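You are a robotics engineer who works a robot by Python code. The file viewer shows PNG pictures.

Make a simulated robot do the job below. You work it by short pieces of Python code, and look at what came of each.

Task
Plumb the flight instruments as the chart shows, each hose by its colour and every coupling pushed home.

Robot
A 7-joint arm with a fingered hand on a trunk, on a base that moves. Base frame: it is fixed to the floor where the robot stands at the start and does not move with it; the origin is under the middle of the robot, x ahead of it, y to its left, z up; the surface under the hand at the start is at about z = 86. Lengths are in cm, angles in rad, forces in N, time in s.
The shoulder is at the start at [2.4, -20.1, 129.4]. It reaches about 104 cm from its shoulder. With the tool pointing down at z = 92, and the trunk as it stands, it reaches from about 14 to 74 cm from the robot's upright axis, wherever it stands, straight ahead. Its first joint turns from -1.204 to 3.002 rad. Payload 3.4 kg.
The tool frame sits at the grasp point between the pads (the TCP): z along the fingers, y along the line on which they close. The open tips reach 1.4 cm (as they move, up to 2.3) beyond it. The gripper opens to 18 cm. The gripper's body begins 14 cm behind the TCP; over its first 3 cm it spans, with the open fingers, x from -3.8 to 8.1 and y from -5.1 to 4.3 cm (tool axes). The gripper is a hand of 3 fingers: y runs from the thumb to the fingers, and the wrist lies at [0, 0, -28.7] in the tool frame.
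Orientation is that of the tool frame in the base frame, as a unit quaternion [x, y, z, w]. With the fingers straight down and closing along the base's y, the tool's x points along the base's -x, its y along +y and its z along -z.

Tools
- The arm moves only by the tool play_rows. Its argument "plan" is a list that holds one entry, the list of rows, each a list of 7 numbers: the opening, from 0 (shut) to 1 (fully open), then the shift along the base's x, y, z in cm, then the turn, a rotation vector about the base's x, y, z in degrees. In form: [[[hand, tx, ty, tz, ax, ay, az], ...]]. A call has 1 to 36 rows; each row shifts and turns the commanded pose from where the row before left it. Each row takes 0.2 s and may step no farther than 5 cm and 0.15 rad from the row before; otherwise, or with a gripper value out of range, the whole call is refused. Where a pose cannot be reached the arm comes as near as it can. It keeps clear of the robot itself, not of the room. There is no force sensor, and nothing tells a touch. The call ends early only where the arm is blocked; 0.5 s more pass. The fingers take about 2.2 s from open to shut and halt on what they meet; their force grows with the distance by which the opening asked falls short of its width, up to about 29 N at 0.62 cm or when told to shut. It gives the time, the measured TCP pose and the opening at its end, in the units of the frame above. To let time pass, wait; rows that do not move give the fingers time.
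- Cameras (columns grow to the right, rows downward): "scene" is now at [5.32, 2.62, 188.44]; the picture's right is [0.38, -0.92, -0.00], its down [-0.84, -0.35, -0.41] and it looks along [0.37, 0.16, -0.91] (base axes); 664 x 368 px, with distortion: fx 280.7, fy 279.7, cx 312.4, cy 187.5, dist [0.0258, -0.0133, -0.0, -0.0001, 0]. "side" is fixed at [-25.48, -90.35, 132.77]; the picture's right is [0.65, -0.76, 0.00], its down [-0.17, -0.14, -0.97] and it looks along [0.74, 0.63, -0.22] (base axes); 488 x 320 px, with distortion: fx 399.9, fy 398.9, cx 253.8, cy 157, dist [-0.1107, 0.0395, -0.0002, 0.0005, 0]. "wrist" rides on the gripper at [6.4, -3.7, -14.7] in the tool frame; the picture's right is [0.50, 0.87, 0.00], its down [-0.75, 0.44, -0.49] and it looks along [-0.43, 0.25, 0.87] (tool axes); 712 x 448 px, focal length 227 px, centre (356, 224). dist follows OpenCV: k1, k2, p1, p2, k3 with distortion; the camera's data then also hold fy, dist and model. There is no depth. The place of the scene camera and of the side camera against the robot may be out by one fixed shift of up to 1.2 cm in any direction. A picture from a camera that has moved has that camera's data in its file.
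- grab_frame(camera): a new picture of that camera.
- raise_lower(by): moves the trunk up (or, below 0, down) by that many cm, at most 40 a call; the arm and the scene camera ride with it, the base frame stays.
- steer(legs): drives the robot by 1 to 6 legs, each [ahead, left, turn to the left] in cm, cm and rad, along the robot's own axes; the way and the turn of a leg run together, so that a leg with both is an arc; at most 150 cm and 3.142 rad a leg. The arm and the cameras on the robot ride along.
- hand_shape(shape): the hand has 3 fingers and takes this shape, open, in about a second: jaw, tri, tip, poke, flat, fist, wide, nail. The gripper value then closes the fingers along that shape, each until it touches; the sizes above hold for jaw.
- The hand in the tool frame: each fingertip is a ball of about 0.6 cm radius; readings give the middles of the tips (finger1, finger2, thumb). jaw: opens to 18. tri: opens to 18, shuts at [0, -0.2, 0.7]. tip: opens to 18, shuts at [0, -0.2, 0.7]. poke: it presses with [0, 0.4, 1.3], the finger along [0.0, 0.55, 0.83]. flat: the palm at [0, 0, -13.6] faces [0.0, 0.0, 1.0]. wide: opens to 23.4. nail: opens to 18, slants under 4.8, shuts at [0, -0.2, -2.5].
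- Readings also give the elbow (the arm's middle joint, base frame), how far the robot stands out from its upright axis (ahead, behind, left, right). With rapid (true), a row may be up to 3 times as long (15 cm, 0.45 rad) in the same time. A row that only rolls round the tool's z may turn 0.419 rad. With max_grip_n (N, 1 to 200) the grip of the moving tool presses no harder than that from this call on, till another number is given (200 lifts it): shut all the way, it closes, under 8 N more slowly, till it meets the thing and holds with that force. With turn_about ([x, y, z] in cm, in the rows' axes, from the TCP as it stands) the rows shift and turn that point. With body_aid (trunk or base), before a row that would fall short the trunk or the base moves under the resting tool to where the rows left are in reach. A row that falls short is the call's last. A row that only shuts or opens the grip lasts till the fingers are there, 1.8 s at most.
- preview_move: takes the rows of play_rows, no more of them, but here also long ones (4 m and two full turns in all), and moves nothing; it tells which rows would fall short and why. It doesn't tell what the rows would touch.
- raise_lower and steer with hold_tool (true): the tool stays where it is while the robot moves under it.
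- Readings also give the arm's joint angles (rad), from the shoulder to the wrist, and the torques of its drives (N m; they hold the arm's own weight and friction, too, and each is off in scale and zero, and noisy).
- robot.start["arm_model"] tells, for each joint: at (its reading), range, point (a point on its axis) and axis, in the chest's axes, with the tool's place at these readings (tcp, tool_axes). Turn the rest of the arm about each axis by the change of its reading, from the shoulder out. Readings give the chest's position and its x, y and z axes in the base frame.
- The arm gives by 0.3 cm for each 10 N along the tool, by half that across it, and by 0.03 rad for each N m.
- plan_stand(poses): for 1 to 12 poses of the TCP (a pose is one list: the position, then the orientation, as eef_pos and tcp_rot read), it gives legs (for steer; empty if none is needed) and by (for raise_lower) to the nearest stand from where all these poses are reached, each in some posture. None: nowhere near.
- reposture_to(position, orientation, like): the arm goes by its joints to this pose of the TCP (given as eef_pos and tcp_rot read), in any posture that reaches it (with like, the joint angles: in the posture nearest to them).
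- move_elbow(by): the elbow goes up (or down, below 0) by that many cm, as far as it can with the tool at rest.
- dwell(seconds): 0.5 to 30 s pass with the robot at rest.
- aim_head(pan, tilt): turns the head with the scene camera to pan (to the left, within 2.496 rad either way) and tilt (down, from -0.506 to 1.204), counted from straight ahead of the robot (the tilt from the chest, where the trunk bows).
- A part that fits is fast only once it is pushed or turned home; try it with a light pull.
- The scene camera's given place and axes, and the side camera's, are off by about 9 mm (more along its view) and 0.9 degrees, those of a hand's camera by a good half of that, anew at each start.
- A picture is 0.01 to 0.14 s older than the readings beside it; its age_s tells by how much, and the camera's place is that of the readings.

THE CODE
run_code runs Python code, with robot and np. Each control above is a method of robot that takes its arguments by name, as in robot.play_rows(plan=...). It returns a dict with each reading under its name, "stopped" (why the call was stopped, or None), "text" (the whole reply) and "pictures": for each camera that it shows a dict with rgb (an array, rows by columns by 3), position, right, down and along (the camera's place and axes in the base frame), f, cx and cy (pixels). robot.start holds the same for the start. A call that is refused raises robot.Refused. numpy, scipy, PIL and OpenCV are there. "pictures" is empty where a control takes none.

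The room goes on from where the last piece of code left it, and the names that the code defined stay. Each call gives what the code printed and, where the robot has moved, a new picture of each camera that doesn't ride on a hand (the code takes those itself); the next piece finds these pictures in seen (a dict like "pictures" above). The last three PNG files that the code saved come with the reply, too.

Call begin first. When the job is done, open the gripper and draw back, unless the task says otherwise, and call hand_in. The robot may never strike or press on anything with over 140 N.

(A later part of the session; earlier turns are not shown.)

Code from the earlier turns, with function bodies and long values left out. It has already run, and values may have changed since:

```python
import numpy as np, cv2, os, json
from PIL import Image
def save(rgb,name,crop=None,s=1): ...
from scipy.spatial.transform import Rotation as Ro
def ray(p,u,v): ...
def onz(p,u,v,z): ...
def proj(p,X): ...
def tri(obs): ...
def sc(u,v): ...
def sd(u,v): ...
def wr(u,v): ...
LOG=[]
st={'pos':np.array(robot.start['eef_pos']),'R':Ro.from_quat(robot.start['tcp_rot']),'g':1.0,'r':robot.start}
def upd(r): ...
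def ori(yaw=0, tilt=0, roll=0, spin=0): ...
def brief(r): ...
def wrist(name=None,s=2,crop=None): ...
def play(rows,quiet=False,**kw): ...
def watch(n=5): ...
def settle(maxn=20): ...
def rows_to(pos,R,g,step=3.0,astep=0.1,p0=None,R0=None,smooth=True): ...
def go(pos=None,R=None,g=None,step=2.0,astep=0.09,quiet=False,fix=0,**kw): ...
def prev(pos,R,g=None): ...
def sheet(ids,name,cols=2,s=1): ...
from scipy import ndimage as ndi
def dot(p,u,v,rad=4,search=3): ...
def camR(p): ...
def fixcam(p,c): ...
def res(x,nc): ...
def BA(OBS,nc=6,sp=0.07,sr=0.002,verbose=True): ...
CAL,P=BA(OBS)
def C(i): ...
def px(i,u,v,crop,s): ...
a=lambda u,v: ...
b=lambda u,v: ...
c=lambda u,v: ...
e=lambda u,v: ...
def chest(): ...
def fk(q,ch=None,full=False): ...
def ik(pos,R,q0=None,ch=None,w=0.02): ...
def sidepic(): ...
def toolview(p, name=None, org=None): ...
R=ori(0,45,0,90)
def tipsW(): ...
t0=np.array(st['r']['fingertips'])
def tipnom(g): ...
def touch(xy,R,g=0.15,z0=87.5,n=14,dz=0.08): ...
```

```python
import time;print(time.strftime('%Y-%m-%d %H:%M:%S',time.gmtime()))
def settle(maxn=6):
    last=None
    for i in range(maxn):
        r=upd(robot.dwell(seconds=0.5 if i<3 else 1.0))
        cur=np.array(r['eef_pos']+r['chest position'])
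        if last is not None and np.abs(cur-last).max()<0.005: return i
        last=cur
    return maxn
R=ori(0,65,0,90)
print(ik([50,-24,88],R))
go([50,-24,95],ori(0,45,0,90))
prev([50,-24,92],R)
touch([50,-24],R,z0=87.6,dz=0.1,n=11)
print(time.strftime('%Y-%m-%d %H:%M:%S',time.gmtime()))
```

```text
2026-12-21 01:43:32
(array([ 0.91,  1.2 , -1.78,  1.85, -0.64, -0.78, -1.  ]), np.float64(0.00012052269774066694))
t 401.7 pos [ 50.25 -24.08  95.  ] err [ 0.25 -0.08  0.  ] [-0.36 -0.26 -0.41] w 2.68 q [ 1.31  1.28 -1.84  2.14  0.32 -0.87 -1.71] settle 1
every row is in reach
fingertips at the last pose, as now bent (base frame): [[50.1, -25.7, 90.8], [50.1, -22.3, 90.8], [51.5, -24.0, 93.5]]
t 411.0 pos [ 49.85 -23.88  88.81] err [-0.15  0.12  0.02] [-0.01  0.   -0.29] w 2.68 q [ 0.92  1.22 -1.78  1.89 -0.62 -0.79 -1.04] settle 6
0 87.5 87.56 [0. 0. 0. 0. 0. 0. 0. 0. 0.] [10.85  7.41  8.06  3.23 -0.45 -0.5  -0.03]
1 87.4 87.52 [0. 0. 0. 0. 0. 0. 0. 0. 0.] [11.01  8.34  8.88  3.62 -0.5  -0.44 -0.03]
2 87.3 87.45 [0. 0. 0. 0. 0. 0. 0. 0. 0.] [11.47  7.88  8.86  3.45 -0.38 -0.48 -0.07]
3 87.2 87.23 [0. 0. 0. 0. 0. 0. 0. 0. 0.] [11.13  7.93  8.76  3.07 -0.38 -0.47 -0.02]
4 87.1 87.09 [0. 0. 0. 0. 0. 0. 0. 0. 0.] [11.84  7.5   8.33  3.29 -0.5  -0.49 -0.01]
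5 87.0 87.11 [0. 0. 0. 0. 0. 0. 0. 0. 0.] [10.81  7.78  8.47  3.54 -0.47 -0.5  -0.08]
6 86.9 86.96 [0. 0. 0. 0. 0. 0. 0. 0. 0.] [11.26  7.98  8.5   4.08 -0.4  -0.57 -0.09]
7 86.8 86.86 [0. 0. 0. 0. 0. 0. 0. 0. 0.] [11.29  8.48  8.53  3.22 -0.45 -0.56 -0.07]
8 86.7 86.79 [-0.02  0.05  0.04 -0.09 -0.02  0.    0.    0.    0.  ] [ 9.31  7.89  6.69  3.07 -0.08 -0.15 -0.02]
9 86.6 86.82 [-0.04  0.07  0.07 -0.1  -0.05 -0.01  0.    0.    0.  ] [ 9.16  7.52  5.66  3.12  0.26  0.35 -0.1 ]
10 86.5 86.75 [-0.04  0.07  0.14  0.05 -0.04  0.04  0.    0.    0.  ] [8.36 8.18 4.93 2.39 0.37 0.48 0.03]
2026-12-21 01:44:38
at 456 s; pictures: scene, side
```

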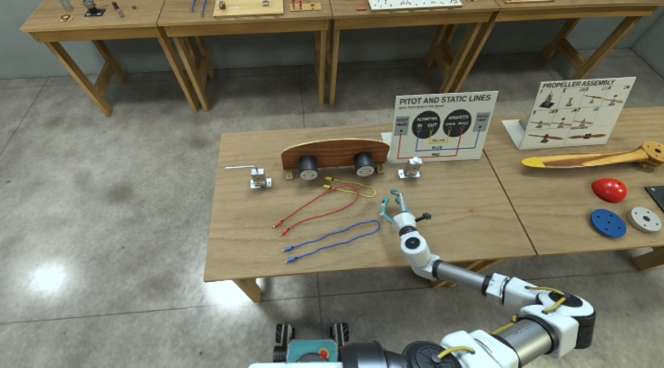

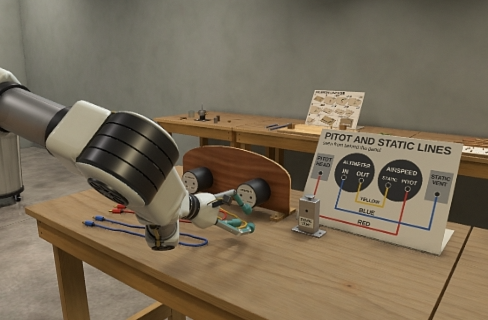

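```python
go([46,-24,100],ori(0,45,0,90),g=0.11)
pH=wrist();cH=fixcam(pH,CAL)
# mean camera pose in the tool frame
CP=np.mean([LOG[i]['R'].inv().apply(C(i)['position']-LOG[i]['tcp']) for i in range(6,len(LOG))],0)
CR=Ro.concatenate([LOG[i]['R'].inv()*Ro.from_matrix(camR(C(i))) for i in range(6,len(LOG))]).mean()
m=CR.as_matrix();CT=dict(position=CP,right=m[:,0],down=m[:,1],along=m[:,2],f=227.4,cx=356.,cy=224.)
print(CP,st['r']['fingertips'])
E={'f1':np.array([.866,.5,0]),'f2':np.array([-.866,.5,0]),'th':np.array([0,-1.,0])}
def hexpts(front,d,up):
    s=np.cross(d,up);a=np.radians(np.arange(6)*60)
    ring=0.81*(np.cos(a)[:,None]*s+np.sin(a)[:,None]*up)
    return front+ring,front-2.6*d+ring
def drawplug(im,cam,front,d,up,crop,s,col=(255,255,0)):
    f=lambda X:tuple(np.round((proj(cam,X)-crop[:2]+.5)*s-.5).astype(int))
    A,B=hexpts(front,d,up)
    for i in range(6):
        for a,b in((A[i],A[i-1]),(B[i],B[i-1]),(A[i],B[i])):cv2.line(im,f(a),f(b),col,1,cv2.LINE_AA)
    cv2.line(im,f(front),f(front+1.4*d),col,1,cv2.LINE_AA);cv2.circle(im,f(front+1.4*d),3,col,1);cv2.line(im,f(front-2.6*d),f(front-3.5*d),col,1)
def zoom(p,crop,s): return np.array(Image.fromarray(p['rgb']).crop(tuple(crop)).resize((int((crop[2]-crop[0])*s),int((crop[3]-crop[1])*s)),Image.BICUBIC))
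crop=np.array([280,140,440,270]);ims=[]
for key,t in(('th',25),('th',40),('th',55),('th',70),('f2',30),('f2',50),('th',180),('th',160),('f2',180)):
    e=E[key];z=np.array([0,0,1.]);tt=np.radians(t)
    d=np.cos(tt)*e+np.sin(tt)*z;up=np.sin(tt)*e-np.cos(tt)*z
    im=zoom(pH,crop,3);drawplug(im,CT,-0.83*e+0.72*z+2.0*d,d,up,crop,3)
    for tp in st['r']['fingertips']:
        u=(proj(CT,tp)-crop[:2]+.5)*3;cv2.circle(im,tuple(u.astype(int)),int(3*227*.6/16.5),(255,0,0),1)
    cv2.putText(im,f'{key} {t}',(5,20),0,.7,(255,255,255),2);ims.append(im)
save(np.vstack([np.hstack(ims[i:i+3]) for i in(0,3,6)]),'a.png')
```

```text
t 460.7 pos [ 46.1  -24.13  99.77] err [ 0.1  -0.13 -0.23] [-0.04  0.03 -0.11] w 1.98 q [ 1.3   1.4  -1.75  2.31  0.41 -0.95 -1.8 ] settle 3
wrist # 18
[  5.98  -3.4  -13.56] [[1.45, 0.8, 0.69], [-1.4, 0.8, 0.74], [0.04, -1.61, 0.69]]
at 461 s; pictures: scene, side, a.png
```

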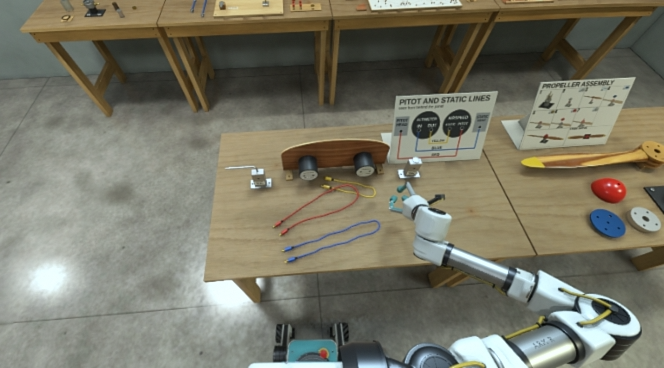

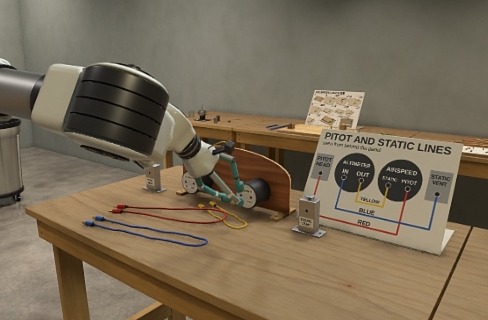

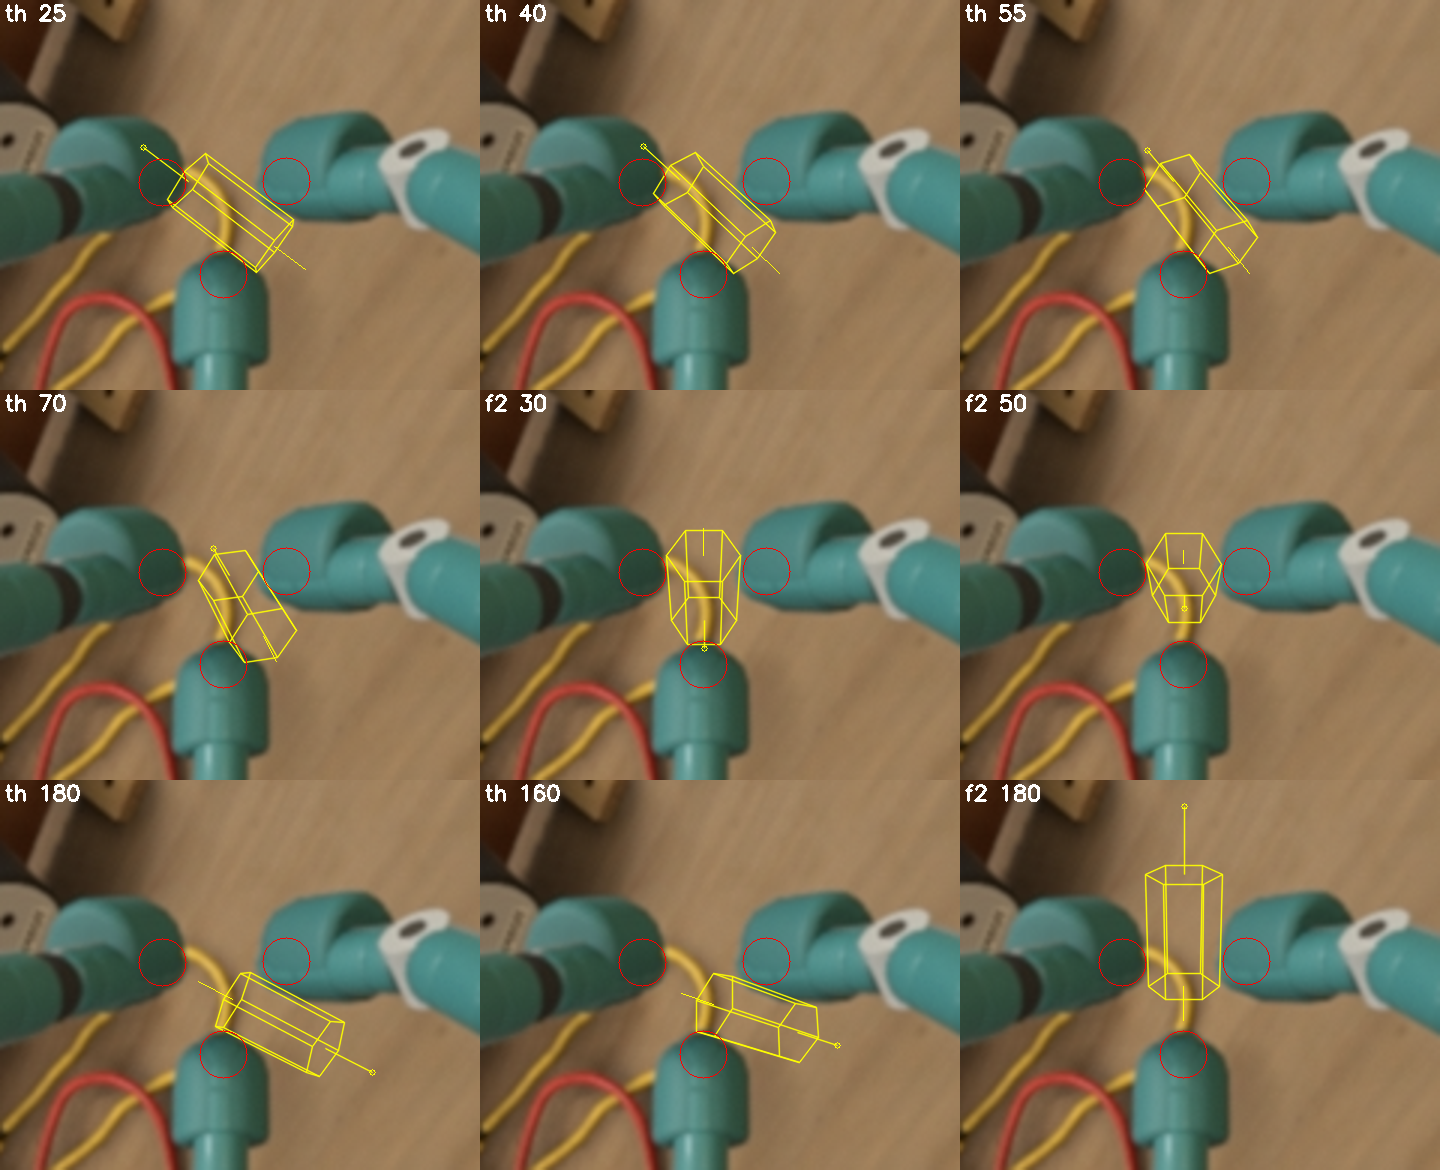

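```python
GEO=dict(L=2.6,Rh=0.81,pin=1.4,rp=0.25,boot=0.9,rb0=0.55,rb1=0.35)
ang=np.radians(np.arange(16)*22.5)
def parts(cam,F,Rm,geo=None):
    # plug frame: x along pin, z up (flat on top); F = centre of the front face
    g=geo or GEO;d,s,up=Rm.T;a=np.radians(np.arange(6)*60)
    ring=g['Rh']*(np.cos(a)[:,None]*s+np.sin(a)[:,None]*up);A=F+ring;B=A-g['L']*d
    circ=np.cos(ang)[:,None]*s+np.sin(ang)[:,None]*up;cp=cam['position']
    body=[]
    for i in range(6):
        n=ring[i]+ring[i-1]
        if n@(cp-A[i])>0: body.append((i,np.array([A[i],A[i-1],B[i-1],B[i]])))
    fv=d@(cp-F)>0;rv=-d@(cp-(F-g['L']*d))>0
    if fv: body.append((6,A))
    if rv: body.append((7,B))
    pin=[(8,np.vstack([F+g['rp']*circ,F+(g['pin']-g['rp'])*d+g['rp']*circ,F+(g['pin']-.3*g['rp'])*d+.7*g['rp']*circ,[F+g['pin']*d]]))]
    Bc=F-g['L']*d
    boot=[(9,np.vstack([Bc+g['rb0']*circ,Bc-g['boot']*d+g['rb1']*circ]))]
    hose=[(10,np.vstack([Bc-g['boot']*d+.29*circ,Bc-(g['boot']+1.2)*d+.29*circ]))]
    if rv: return pin+body+boot+hose
    if fv: return hose+boot+body+pin
    return pin+hose+boot+body
SS=5
def render(cam,F,Rm,crop,geo=None,sig=0.65):
    w,h=crop[2]-crop[0],crop[3]-crop[1];lab=np.full((h*SS,w*SS),255,np.uint8)
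    for k,X in parts(cam,F,Rm,geo):
        uv=((proj(cam,X).T-crop[:2]+.5)*SS-.5)
        hull=cv2.convexHull(np.round(uv*16).astype(np.int32))
        cv2.fillConvexPoly(lab,hull,int(k),cv2.LINE_8,4)
    M=np.zeros((h,w,11),np.float32)
    for k in np.unique(lab):
        if k<11: M[...,k]=cv2.GaussianBlur(cv2.resize((lab==k).astype(np.float32),(w,h),interpolation=cv2.INTER_AREA),(0,0),sig)
    return M
def tealmask(rgb):
    a=cv2.GaussianBlur(rgb.astype(np.float32),(0,0),0.6);r,g,b=a[...,0],a[...,1],a[...,2]
    return (g>r*1.12+3)&(g>b*0.88)
class View:
    def __init__(s,p,cam,F,Rm,geo=None,extra=None):
        s.cam=cam;X=np.vstack([x for k,x in parts(cam,F,Rm,geo)]);uv=proj(cam,X)
        H,W=p['rgb'].shape[:2]
        s.crop=np.array([max(0,int(uv[0].min())-9),max(0,int(uv[1].min())-9),min(W,int(uv[0].max())+10),min(H,int(uv[1].max())+10)]);c=s.crop
        s.p=p;rgb=p['rgb'][c[1]:c[3],c[0]:c[2]];s.I=rgb.astype(np.float32)
        s.teal=ndi.binary_dilation(tealmask(rgb),iterations=2)
        if extra is not None: s.teal|=extra(rgb)
        s.setup(F,Rm,geo)
    def setup(s,F,Rm,geo=None,dil=3):
        M=render(s.cam,F,Rm,s.crop,geo);cov=M.sum(2)>0.3
        big=ndi.binary_dilation(cov,iterations=dil-1)|s.teal
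        wgt=(~big).astype(np.float32)
        s.bg=(cv2.GaussianBlur(s.I*wgt[...,None],(0,0),1.5)+1e-3*cv2.GaussianBlur(s.I*wgt[...,None],(0,0),6))/(cv2.GaussianBlur(wgt,(0,0),1.5)+1e-3*cv2.GaussianBlur(wgt,(0,0),6)+1e-9)[...,None]
        core=ndi.binary_dilation(M[...,:10].sum(2)>0.3,iterations=dil)
        s.m=core&~s.teal
    def res(s,F,Rm,geo=None):
        M=render(s.cam,F,Rm,s.crop,geo)[s.m];y=s.I[s.m]-s.bg[s.m]*(1-M.sum(1))[:,None]
        mean=s.I[s.m].mean(0)
        col=np.linalg.solve(M.T@M+0.3*np.eye(11),M.T@y+0.3*mean);s.col=col
        return (y-M@col).ravel()/10
    def show(s,F,Rm,geo=None,size=420):
        c=s.crop;k=size/max(c[2]-c[0],c[3]-c[1]);im=zoom(s.p,c,k)
        for j,X in parts(s.cam,F,Rm,geo):
            if j==10: continue
            uv=(proj(s.cam,X).T-c[:2]+.5)*k-.5
            cv2.polylines(im,[cv2.convexHull(np.round(uv*16).astype(np.int32))],True,(255,255,255),1,cv2.LINE_AA,4)
        out=np.zeros((size,size,3),np.uint8);out[:im.shape[0],:im.shape[1]]=im[:size,:size];return out
def gn(fun,x0,steps,it=8,huber=2.5):
    x=np.array(x0,float);steps=np.array(steps,float)
    rho=lambda r:np.sum(np.sqrt(1+(r/huber)**2))
    r=fun(x)
    for i in range(it):
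        J=np.array([(fun(x+np.eye(len(x))[j]*steps[j])-fun(x-np.eye(len(x))[j]*steps[j]))/2 for j in range(len(x))]).T
        w=1/np.sqrt(1+(r/huber)**2);H=J.T@(J*w[:,None]);dx=-np.linalg.solve(H+1e-3*np.eye(len(x)),J.T@(w*r))
        if np.abs(dx).max()>5: dx*=5/np.abs(dx).max()
        best=None
        for a in(2,1,.5,.2):
            r2=fun(x+a*dx*steps)
            if best is None or rho(r2)<best[0]: best=(rho(r2),a,r2)
        if best[0]>=rho(r): break
        x=x+best[1]*dx*steps;r=best[2]
        if np.abs(best[1]*dx).max()<0.05:break
    return x,r,np.sqrt(np.diag(np.linalg.inv(H+1e-3*np.eye(len(x)))))*steps
def PR(yaw,pitch=0,roll=0): return Ro.from_euler('ZYX',[yaw,-pitch,roll],degrees=True).as_matrix()
def fit_table(ids,F,yaw,roll=0,pitch=0,rounds=3):
    x=np.r_[F,yaw,pitch,roll]
    for k in range(rounds):
        V=[View(LOG[i],C(i),x[:3],PR(*x[3:])) for i in ids]
        def f(x):
            cz=x[2]-1.3*np.sin(np.radians(x[4]))
            return np.concatenate([v.res(x[:3],PR(*x[3:])) for v in V]+[[(cz-86.8)/0.04,x[4]/1.5]])
        x,r,sd=gn(f,x,[.04,.04,.04,1.5,1.5,4])
    print(x,'rms',np.sqrt(np.mean(r**2))*10,'sd',sd)
    return x,[v.show(x[:3],PR(*x[3:])) for v in V]
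def mosaic(ims,name,cols=4):
    ims=list(ims)
    while len(ims)%cols: ims.append(np.zeros_like(ims[0]))
    save(np.vstack([np.hstack(ims[i:i+cols]) for i in range(0,len(ims),cols)]),name)
t=time.time()
PL={};ims=[]
PL['bA'],im=fit_table([14,15,17],[30.45,19.3,86.8],107);ims+=im
PL['rB'],im=fit_table([14,10,9],[37.1,20.8,86.8],127);ims+=im
PL['yA'],im=fit_table([16,10,6],[63.4,2.4,86.8],76);ims+=im
PL['yB'],im=fit_table([16,10,11],[59.1,3.45,86.8],76);ims+=im
mosaic(ims,'a.png',3);print(time.time()-t)
```

```text
[ 30.39  19.29  86.72 108.28   1.26   4.14] rms 11.38713581218639 sd [0.   0.   0.   0.05 0.09 0.18]
[ 37.1   20.78  86.58 127.27   2.91   3.94] rms 11.793889570041616 sd [0.   0.   0.01 0.08 0.14 0.25]
[63.32  2.37 86.68 77.58  3.69  1.02] rms 11.640090299221866 sd [0.   0.   0.   0.14 0.11 0.24]
[59.21  3.48 86.45 76.43  3.03 -0.6 ] rms 15.861354579770449 sd [0.   0.   0.   0.08 0.1  0.13]
5.807922124862671
at 461 s; pictures: a.png
```

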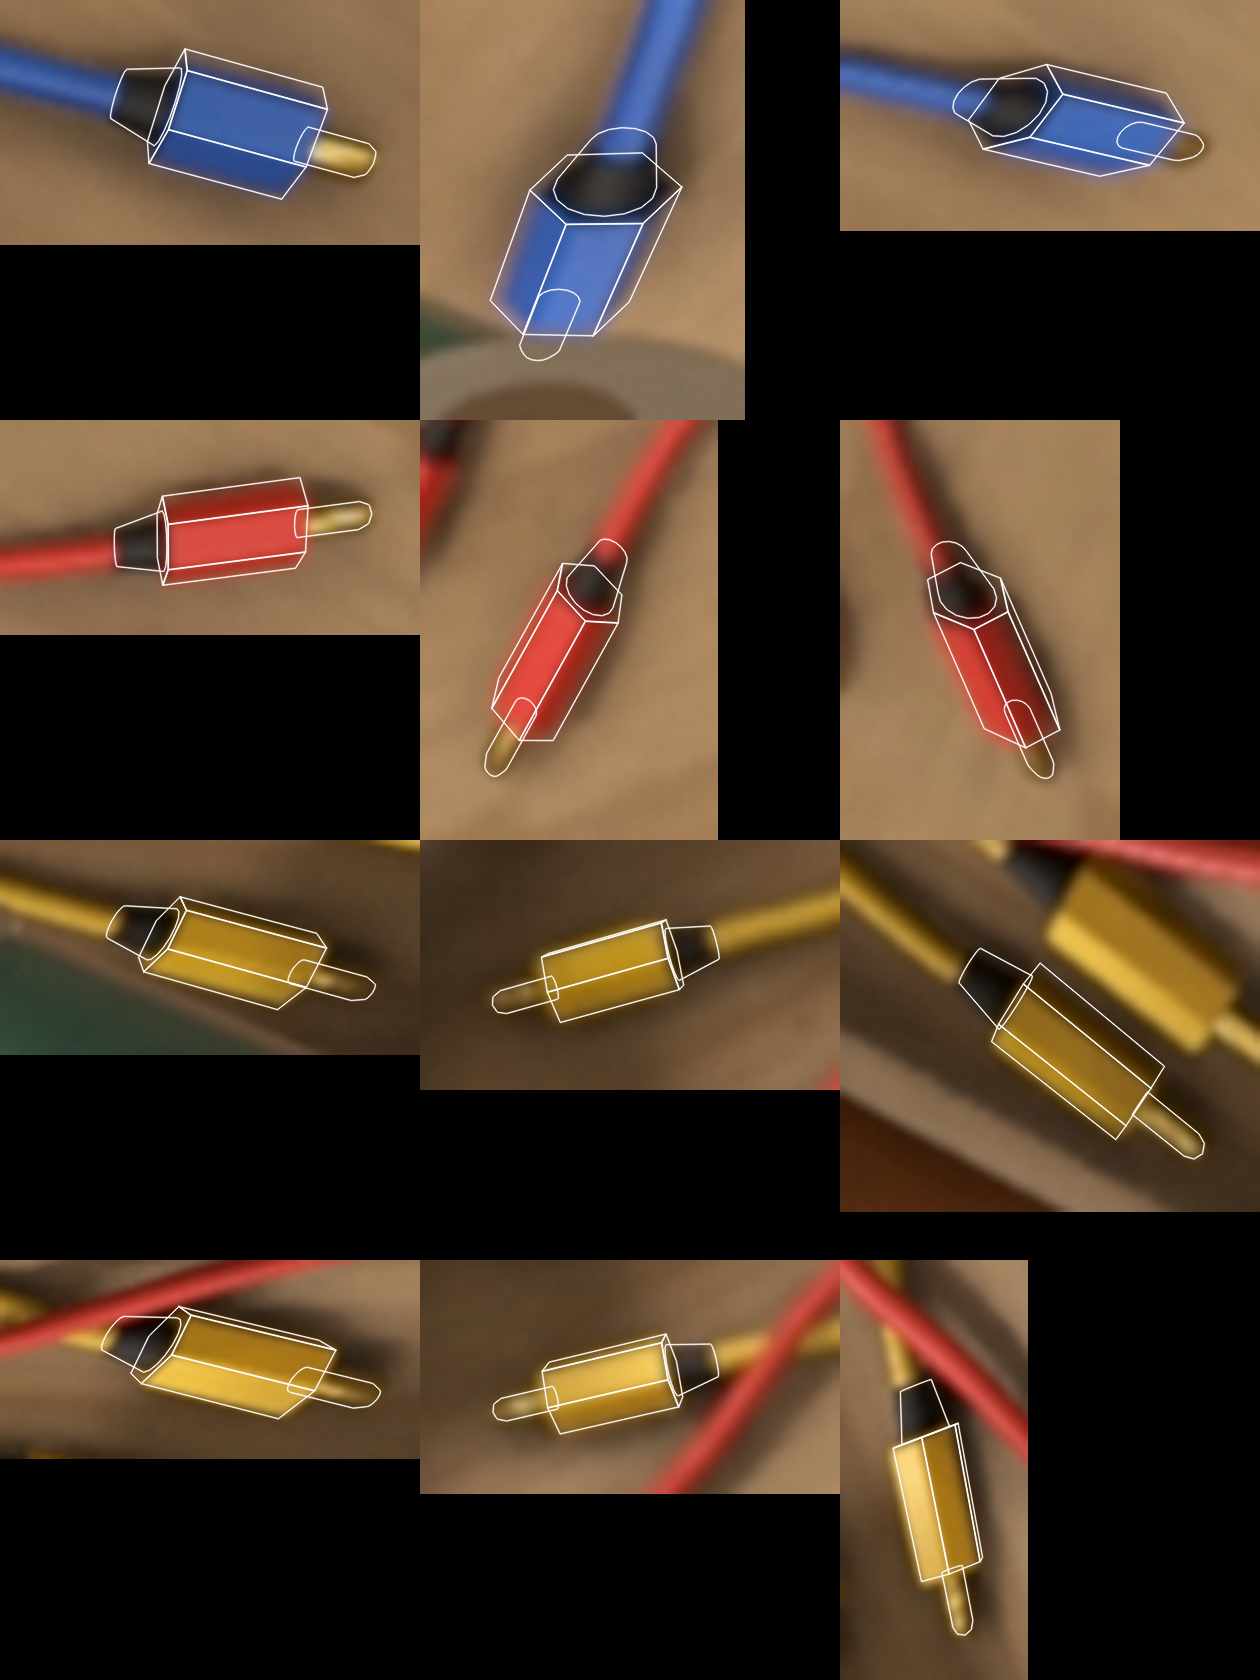

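```python
YAW=3.87;DIN=np.array([np.cos(np.radians(YAW)),np.sin(np.radians(YAW)),0]);LAT=np.array([-DIN[1],DIN[0],0]);UP=np.array([0,0,1.])
def ikpath(poses,q=None,n=8):
    q=np.array(st['r']['joint angles']) if q is None else q;p0,R0=fk(q)
    for name,p1,R1 in poses:
        rv=(R1*R0.inv()).as_rotvec();me=0
        for k in range(1,n+1):
            q,e=ik(p0+(np.array(p1)-p0)*k/n,Ro.from_rotvec(rv*k/n)*R0,q);me=max(me,e)
        pts=fk(q,full=True)[2]
        print(name,q,'err',round(me,2),'elbow',pts[3],'wrist',pts[5]);p0,R0=np.array(p1,float),R1
    return q
for sp in(90,-150):
    print('spin',sp)
    pre=[('a',[46,-10,104],ori(0,40,0,0))]+([('b',[46,0,104],ori(60,40,0,-100))] if sp<0 else [])
    ikpath(pre+[('red',[41.5,22,88],ori(125,52,0,sp)),('PH',P['PH']-2*DIN,ori(YAW,52,0,sp)),('AI',P['AI']-2*DIN,ori(YAW,52,0,sp)),('AP',P['AP']-2*DIN,ori(YAW,52,0,sp)),('SV',P['SV']-2*DIN,ori(YAW,52,0,sp)),('blue',[27,17,88],ori(108,52,0,sp))])
```

```text
spin 90
a [ 1.23  1.03 -1.47  2.38  0.61 -1.42 -0.17] err 0.0 elbow [ 11.49 -42.76 122.78] wrist [ 27.54 -10.   126.  ]
red [ 0.94  0.14 -0.9   1.09  1.66 -1.59  1.7 ] err 0.0 elbow [ 22.35 -14.27 109.15] wrist [ 54.49   3.46 105.68]
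PH [ 0.24 -0.35 -0.38  1.59 -0.05 -0.89  2.95] err 16.59 elbow [ 1.52  3.1  96.51] wrist [ 35.98  10.45 105.01]
AI [ 0.25 -0.35 -0.18  1.74 -0.16 -1.09  2.95] err 15.55 elbow [ 2.06  2.52 96.45] wrist [ 36.05   1.04 108.78]
AP [ 0.39 -0.19  0.17  1.78 -0.03 -1.24  2.86] err 6.62 elbow [ 7.15 -4.49 96.44] wrist [ 37.78 -17.65 110.72]
SV [ 0.5   0.13  0.37  1.59  0.32 -1.27  2.69] err 0.0 elbow [ 10.84 -17.29  98.32] wrist [ 39.09 -36.76 110.69]
blue [ 0.18 -0.01 -0.25  2.    1.05 -1.95  2.04] err 0.0 elbow [ -0.1  -10.24  93.11] wrist [ 34.    -4.53 105.68]
spin -150
a [ 1.23  1.03 -1.47  2.38  0.61 -1.42 -0.17] err 0.0 elbow [ 11.49 -42.76 122.78] wrist [ 27.54 -10.   126.  ]
b [ 1.13  1.01 -1.17  2.15  1.35 -1.01  0.21] err 0.0 elbow [ 11.48 -42.42 121.49] wrist [ 36.77 -15.99 126.  ]
red [ 1.08  0.21 -1.2   1.08  1.92 -1.43 -0.43] err 0.0 elbow [ 24.44 -16.5  113.17] wrist [ 54.48   3.45 105.68]
PH [ 0.65 -0.26 -1.04  1.22 -0.35 -1.28  2.11] err 0.0 elbow [ 13.31   1.39 102.25] wrist [ 34.64  29.22 110.77]
AI [ 0.53  0.11 -0.89  1.66 -0.2  -1.29  1.92] err 0.0 elbow [ 11.27 -13.12  98.11] wrist [ 35.91  10.13 110.76]
AP [ 0.42  0.61 -0.59  1.83  0.22 -1.05  1.71] err 0.0 elbow [  5.59 -32.   101.62] wrist [ 37.79 -17.64 110.73]
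SV [ 0.41  0.9  -0.48  1.64  0.64 -0.77  1.46] err 0.0 elbow [  2.74 -40.47 108.3 ] wrist [ 39.1  -36.75 110.7 ]
blue [ 0.61  0.65 -0.98  2.02  1.54 -1.15  0.15] err 0.0 elbow [  9.94 -32.45 104.74] wrist [ 33.99  -4.53 105.68]
at 461 s; pictures: none, as the robot has not moved
```

```python
go([48,-12,106],ori(0,35,0,0),g=0.2,astep=0.12)
upd(robot.hand_shape(shape='tri'));play([[0.2,0,0,0,0,0,0]]*2)
go([46,6,106],ori(60,40,0,-90),g=0.2,astep=0.12)
print(st['r']['elbow'])
T=52
go([42,21,98],ori(125,T,0,-150),g=0.2);print(st['r']['elbow'],st['r']['fingertips'])
wrist('a.png')
```

```text
t 470.4 pos [ 48.05 -11.84 106.27] err [0.05 0.16 0.27] [ 0.07 -0.17  0.14] w 3.58 q [ 1.37  1.04 -1.46  2.31  0.85 -1.4  -0.27] settle 6
t 473.9 pos [48.05, -11.84, 106.27] w 3.66 stop None q [1.368, 1.045, -1.464, 2.309, 0.848, -1.403, -0.274]
t 478.3 pos [ 46.19   5.89 105.98] err [ 0.19 -0.11 -0.02] [ 0.04 -0.07  0.02] w 3.62 q [ 1.22  0.9  -1.25  2.17  1.28 -1.04  0.2 ] settle 1
[14.95, -39.1, 122.34]
t 484.4 pos [41.94 21.14 98.03] err [-0.06  0.14  0.03] [ 0.04  0.03 -0.2 ] w 3.67 q [ 1.2   0.32 -1.2   1.28  2.03 -1.45 -0.27] settle 3
[25.86, -20.22, 118.1] [[2.13, 1.19, 0.68], [-2.08, 1.17, 0.74], [-0.01, -2.49, 0.67]]
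wrist # 19
at 484 s; pictures: scene, side, a.png
```

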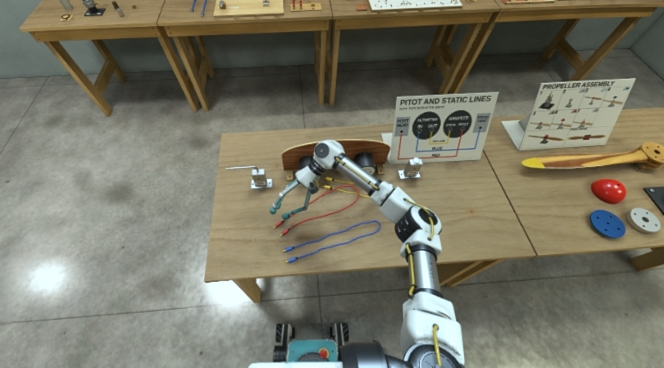

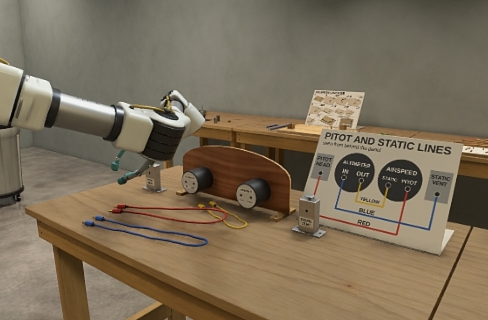

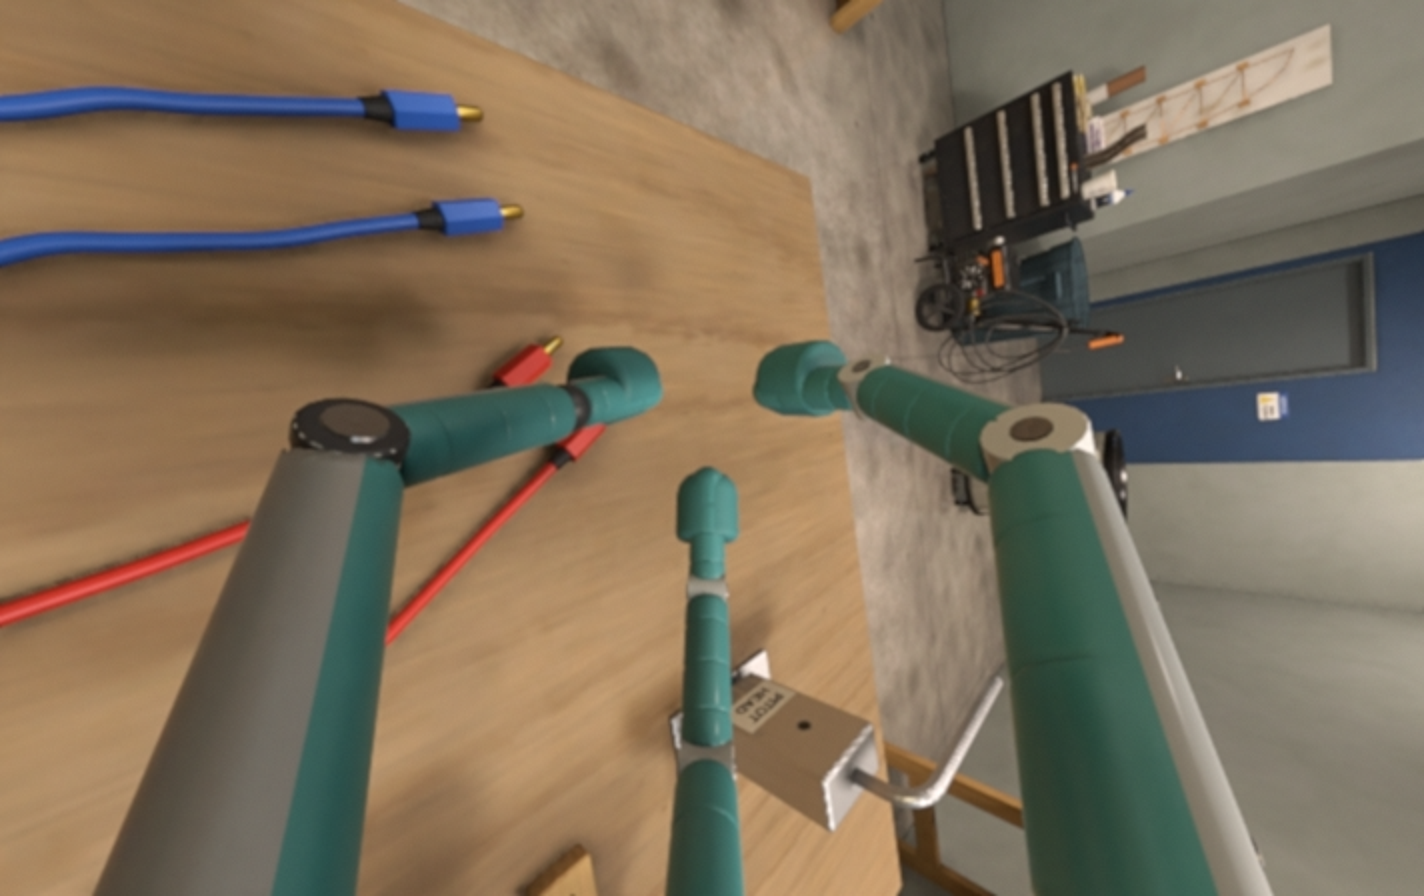

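```python
def fit_table(ids,F,yaw,roll=0,pitch=0,rounds=3,z=86.7):
    x=np.r_[F,yaw,pitch,roll]
    for k in range(rounds):
        V=[View(LOG[i],C(i),x[:3],PR(*x[3:])) for i in ids]
        def f(x):
            cz=x[2]-1.3*np.sin(np.radians(x[4]))
            return np.concatenate([v.res(x[:3],PR(*x[3:])) for v in V]+[np.tile([(cz-z)/0.03,x[4]/1.0],30)])
        x,r,sd=gn(f,x,[.04,.04,.04,1.5,1.5,4])
    print(x,'rms',np.sqrt(np.mean(r**2))*10)
    return x,[v.show(x[:3],PR(*x[3:])) for v in V]
ims=[]
PL['rA'],im=fit_table([10,9,19],[40.7,23.5,86.7],126);ims+=im
print(onz(C(19),228,56,86.7))
PL['bB'],im=fit_table([15,17,19],onz(C(19),229,56,86.7),104);ims+=im
ETOP=E['f1']
def grip_pose(F,yaw,t,s=2.0,zb=86.82,r=1.73):
    # TCP pose so that the midpoint of the two side balls (at radius r) lies s behind the front face, at height zb
    R=ori(yaw,t,0,-150);d=np.array([np.cos(np.radians(yaw)),np.sin(np.radians(yaw)),0])
    m=np.array(F,float)-s*d;m[2]=zb
    return m-R.apply(-0.5*r*ETOP+np.array([0,0,.72])),R
gp,gR=grip_pose(PL['rA'][:3],PL['rA'][3],T)
print(gp)
go(gp+[0,0,2.6],gR,fix=1);print(st['r']['elbow'])
wrist();i=len(LOG)-1
x,im=fit_table([i],PL['rA'][:3],PL['rA'][3]);ims+=im
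mosaic(ims,'a.png',4);save(LOG[i]['rgb'],'b.png',(250,130,470,300),5)
```

```text
[ 40.52  23.48  86.6  128.67   1.28   7.18] rms 12.488162214830226
[26.06 18.2  86.7 ]
[ 26.17  17.94  86.69 108.2    1.68  -0.26] rms 12.443138058522813
[41.79 21.89 87.94]
t 493.8 pos [41.92 21.88 90.52] err [ 0.13 -0.01 -0.02] [-0.3  -0.27 -0.06] w 3.67 q [ 1.15  0.21 -1.24  1.07  1.98 -1.47 -0.45] settle 5
[25.49, -16.15, 115.31]
wrist # 20
[ 40.67  23.58  86.73 127.95   1.16  -2.81] rms 11.935896502691358
at 494 s; pictures: scene, side, a.png, b.png
```

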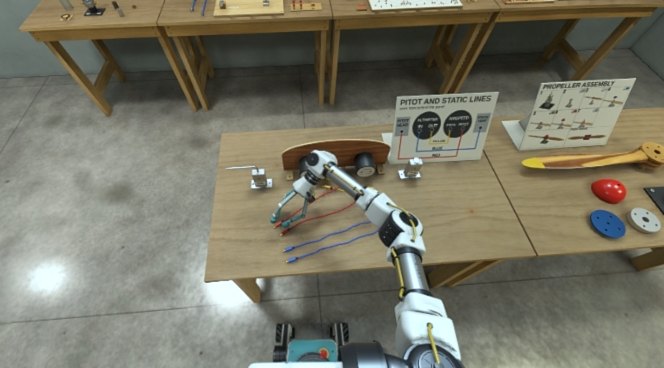

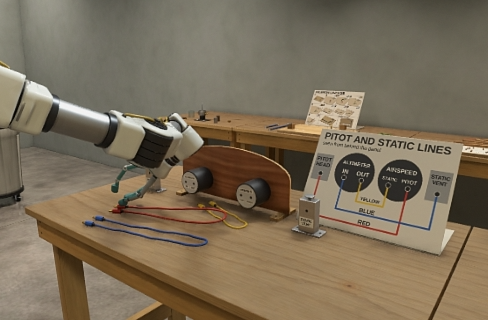

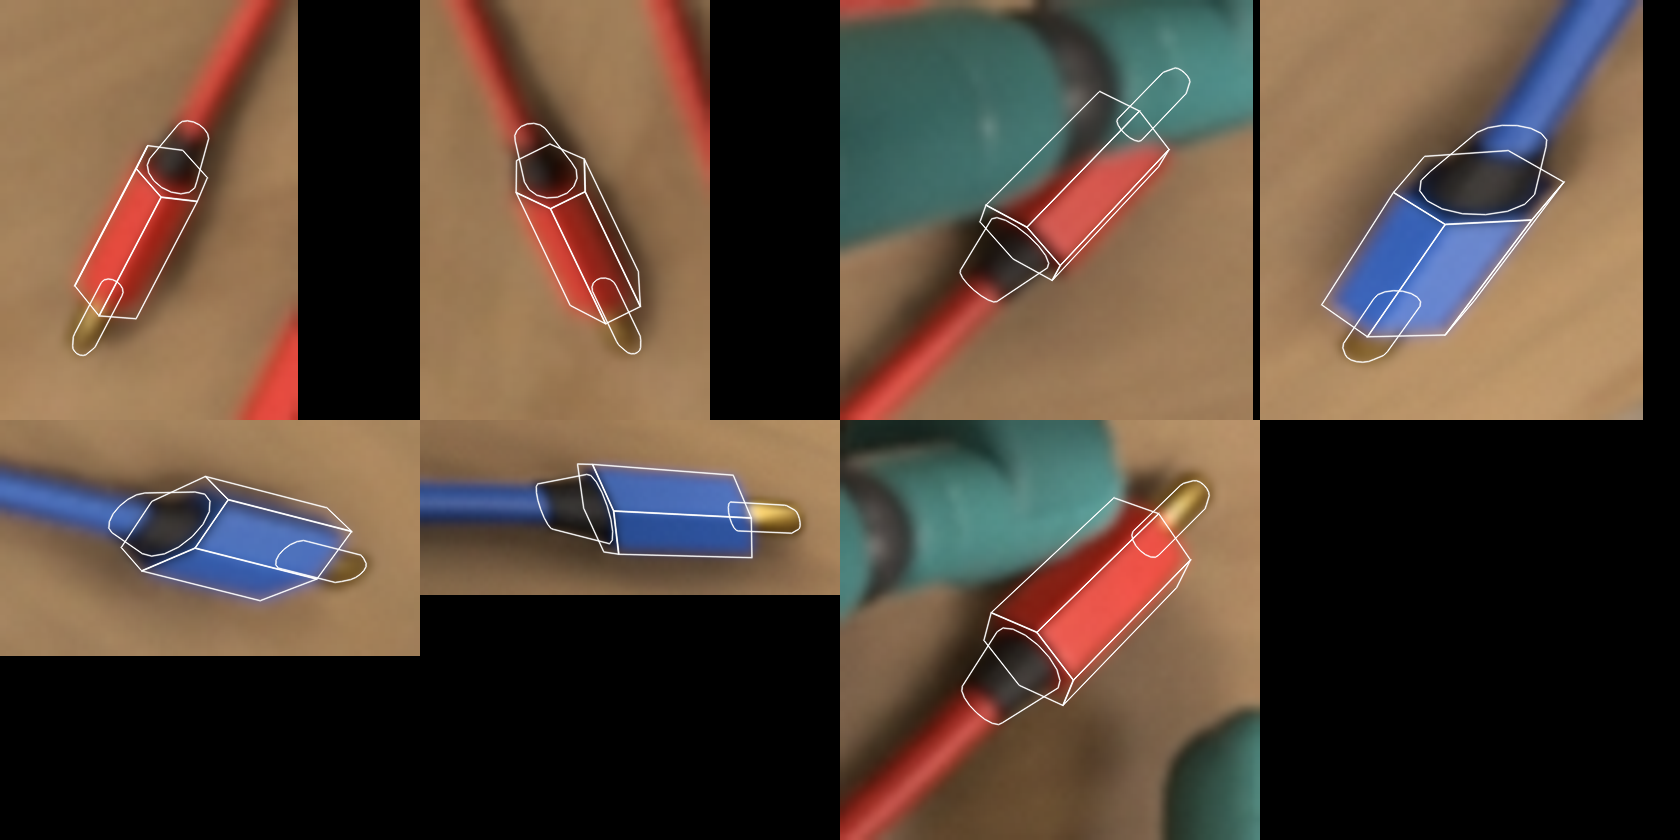

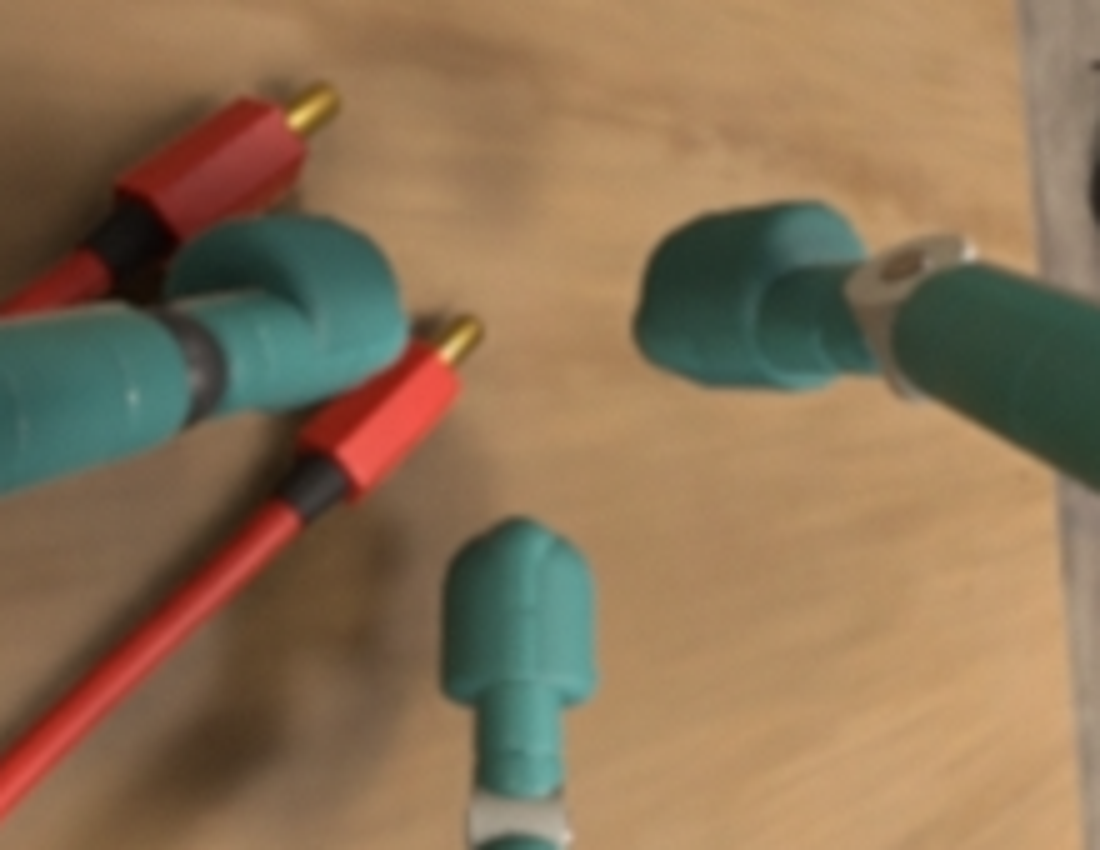

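```python
GEO['Rh']=0.77
gp,gR=grip_pose([40.63,23.55,86.7],128,T,s=1.95)
go(gp+[0,0,0.35],gR,step=0.8,fix=1);print(tipsW())
wrist();ia=len(LOG)-1
play([[0.145,0,0,-0.1,0,0,0]]*3+[[0.145,0,0,0,0,0,0]]);settle();print(st['r']['fingertips'],tipsW(),st['r']['joint torques'])
wrist()
play([[0.08,0,0,0,0,0,0]]*3);settle();print(st['r']['grip_width'],st['r']['fingertips'],tipsW(),st['r']['joint torques'])
wrist()
crop=np.array([290,145,420,255])
save(np.hstack([zoom(LOG[i],crop,4.5) for i in range(ia,len(LOG))]),'a.png')
```

```text
t 501.9 pos [41.87 21.99 88.17] err [ 0.02  0.   -0.12] [-0.22  0.24 -0.16] w 3.67 q [ 1.12  0.19 -1.24  1.03  1.97 -1.46 -0.49] settle 3
[[40.6  23.58 89.67]
 [43.59 23.11 86.74]
 [40.31 20.47 86.78]]
wrist # 21
t 503.0 pos [41.71, 22.13, 87.98] w 2.66 stop None q [1.117, 0.188, -1.236, 1.023, 1.963, -1.461, -0.49]
[[1.71, 1.02, 0.73], [-1.68, 0.96, 0.67], [-0.04, -1.84, 0.75]] [[40.63 23.58 89.1 ]
 [43.07 23.1  86.79]
 [40.46 21.17 86.78]] [24.76, -2.69, 8.18, 4.17, 0.14, -0.15, 0.04]
wrist # 22
t 505.8 pos [41.71, 22.15, 88.01] w 1.26 stop None q [1.117, 0.188, -1.236, 1.023, 1.963, -1.461, -0.49]
1.35 [[1.1, 0.63, 0.7], [-1.02, 0.7, 0.7], [0.0, -1.07, 0.61]] [[40.89 23.19 88.59]
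 [42.45 23.   87.17]
 [40.88 21.69 87.23]] [23.46, -2.58, 7.65, 4.58, -0.21, -0.23, -0.07]
wrist # 23
at 510 s; pictures: scene, side, a.png
```

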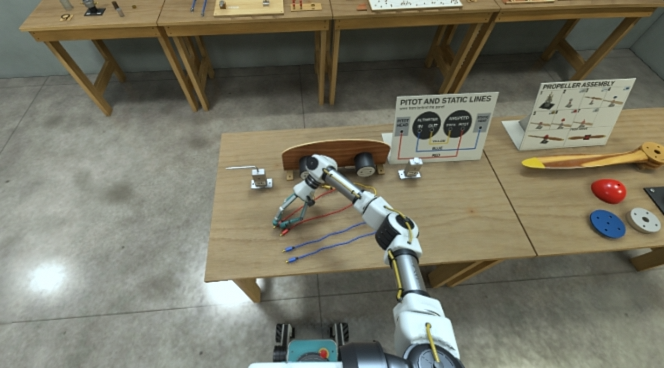

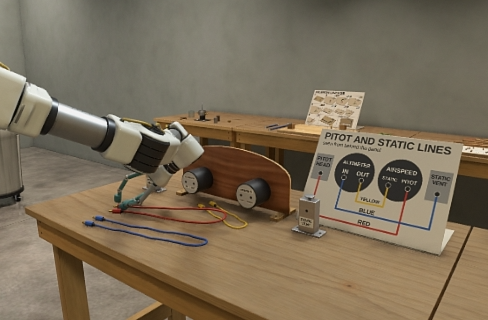

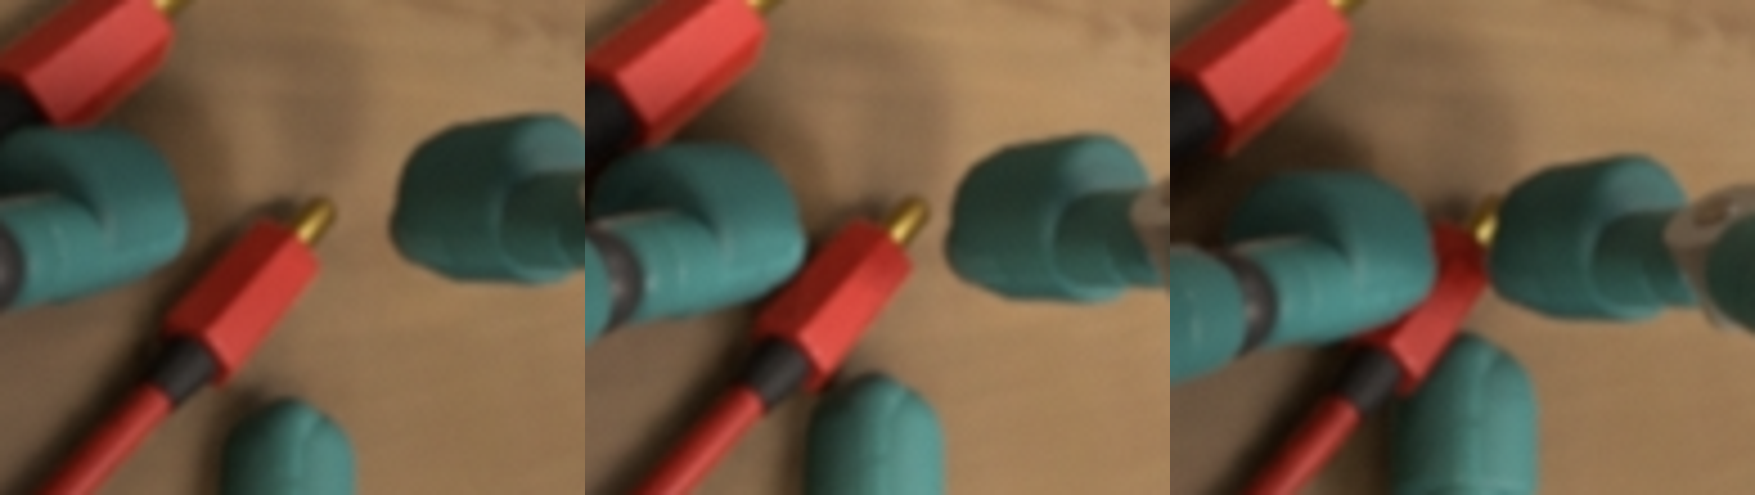

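```python
ims=[]
tips_hist={21:[[2.13,1.19,.68],[-2.08,1.17,.74],[0,-2.49,.67]],22:[[1.71,1.02,.73],[-1.68,.96,.67],[-.04,-1.84,.75]],23:st['r']['fingertips']}
for i in(21,22,23):
    x,im=fit_table([i],[40.63,23.55,86.7],128)
    im=zoom(LOG[i],crop,4.5);Rm=PR(*x[3:]);drawplug(im,C(i),x[:3],Rm[:,0],Rm[:,2],crop,4.5)
    for tp in tips_hist[i]:
        u=(proj(CT,tp)-crop[:2]+.5)*4.5;dep=(np.array(tp)-CP)@CT['along'];cv2.circle(im,tuple(u.astype(int)),int(4.5*227*.6/dep),(255,255,255),1)
    print('tips in plug frame',(LOG[i]['tcp']+LOG[i]['R'].apply(tips_hist[i])-x[:3])@Rm)
    ims.append(im)
save(np.hstack(ims),'a.png')
print(st['r']['text'])
```

```text
[ 40.6   23.48  86.73 128.15   1.28  -5.27] rms 9.808640208090162
tips in plug frame [[ 0.15 -0.34  2.93]
 [-2.13 -2.12 -0.13]
 [-2.18  2.07  0.3 ]]
[ 40.62  23.46  86.72 127.68   0.95  -2.78] rms 12.893034502812773
tips in plug frame [[ 0.13 -0.2   2.37]
 [-1.78 -1.72  0.01]
 [-1.71  1.52  0.15]]
[ 40.74  23.6   86.73 128.74   0.92  -3.11] rms 17.414087554764983
tips in plug frame [[-0.39  0.03  1.87]
 [-1.54 -0.99  0.41]
 [-1.57  1.05  0.58]]
t: 510.4
eef_pos: [41.71, 22.14, 88.02]
tcp_rot: [0.174, 0.882, 0.287, -0.331]
grip_width: 1.35
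shape: tri
fingertips: [[1.1, 0.63, 0.7], [-1.02, 0.7, 0.7], [0.0, -1.07, 0.61]]
joint angles: [1.117, 0.187, -1.236, 1.023, 1.963, -1.461, -0.49]
joint torques: [23.46, -2.58, 7.65, 4.58, -0.21, -0.23, -0.07]
elbow: [25.24, -14.77, 114.49]
trunk travel left (down, up): [-41.2, 13.0]
robot x, y, heading: [-11.92, 9.24, -0.004]
stands out: [73.7, 28.3, 26.0, 33.0]
chest position: [-11.0, 9.15, 130.59]
chest axes: [[0.9999, -0.0029, -0.0149], [0.0029, 1.0, 0.0024], [0.0149, -0.0025, 0.9999]]
head pan, tilt: [0.0, 1.0]
at 510 s; pictures: a.png
```

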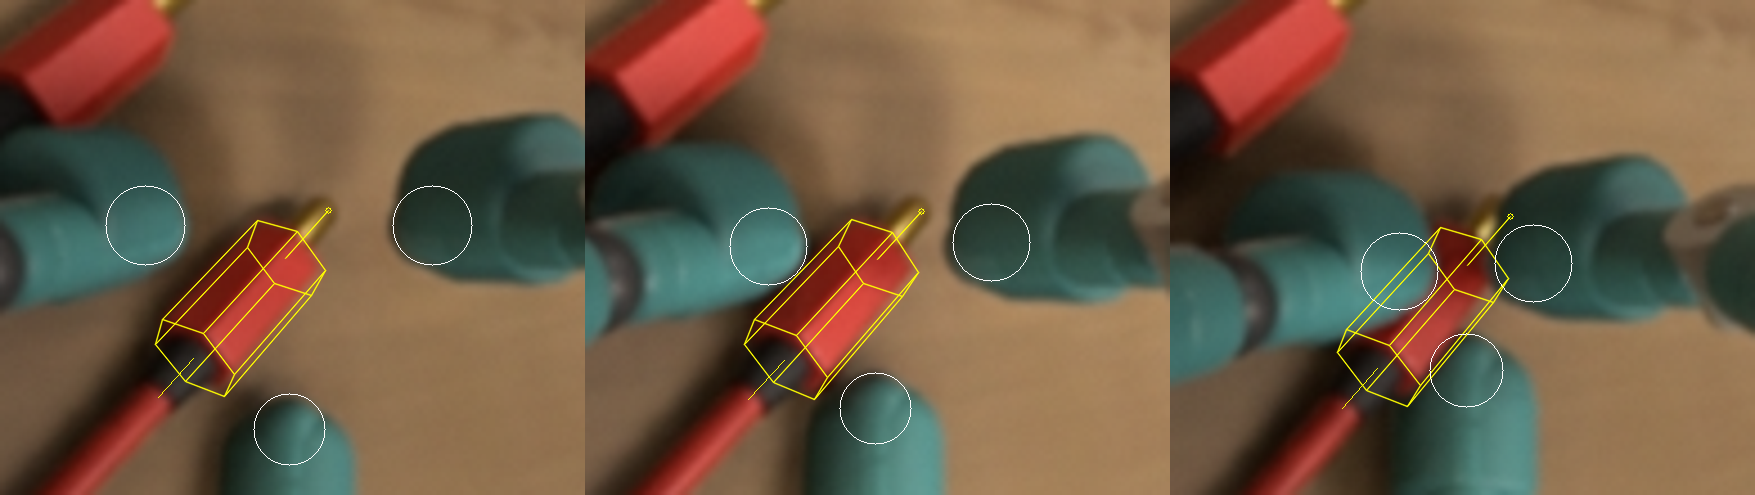

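```python
def rep(tag=''):
    r=st['r'];print(tag,'w',r['grip_width'],'tips',np.array(r['fingertips']).ravel(),'z',tipsW()[:,2],'pos',st['pos'],'tq',np.array(r['joint torques']))
d=np.array([np.cos(np.radians(128)),np.sin(np.radians(128)),0])
play([[0.125,0,0,0,0,0,0]]*2,quiet=True);settle();rep('open')
play([[0.125,-0.1*d[0],-0.1*d[1],-0.06,0,0,0]]*3,quiet=True);settle();rep('down');wrist();ia=len(LOG)-1
play([[0.10,0,0,-0.08,0,0,0]]*2,quiet=True);settle();rep('0.10');wrist()
play([[0.06,0,0,0,0,0,0]]*2,quiet=True);settle();rep('0.06');wrist()
play([[0.06,0,0,0.3,0,0,0]]*5,quiet=True);settle();rep('lift');wrist()
save(np.hstack([zoom(LOG[i],crop,3.6) for i in range(ia,len(LOG))]),'a.png')
```

```text
open w 2.21 tips [ 1.5   0.88  0.7  -1.53  0.91  0.71  0.03 -1.78  0.79] z [88.92 86.85 86.82] pos [41.71 22.14 87.98] tq [23.96 -2.11  8.16  4.35  0.11 -0.09  0.01]
down w 2.45 tips [ 1.5   0.88  0.7  -1.53  0.91  0.71  0.02 -1.81  0.75] z [88.72 86.65 86.63] pos [41.94 21.81 87.78] tq [22.71 -1.47  6.27  3.85 -0.53 -0.41 -0.07]
wrist # 24
0.10 w 1.68 tips [ 1.21  0.79  0.75 -1.3   0.81  0.8  -0.02 -1.46  0.7 ] z [88.46 86.72 86.76] pos [41.94 21.84 87.78] tq [22.03 -2.41  5.83  3.41 -0.63 -0.6  -0.03]
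wrist # 25
0.06 w 1.6 tips [ 0.14  0.22  0.22 -0.73  0.84  0.6  -0.02 -0.74  0.42] z [87.85 87.26 87.24] pos [41.82 21.72 87.8 ] tq [23.02 -1.35  5.79  3.63 -0.94  0.02 -0.02]
wrist # 26
lift w 1.16 tips [ 1.05  0.58  0.74 -1.17  0.61  0.71  0.06 -1.18  0.66] z [89.55 88.06 88.23] pos [41.81 21.61 89.06] tq [25.05 -2.15  8.38  4.04  0.01 -0.05  0.03]
wrist # 27
at 533 s; pictures: scene, side, a.png
```

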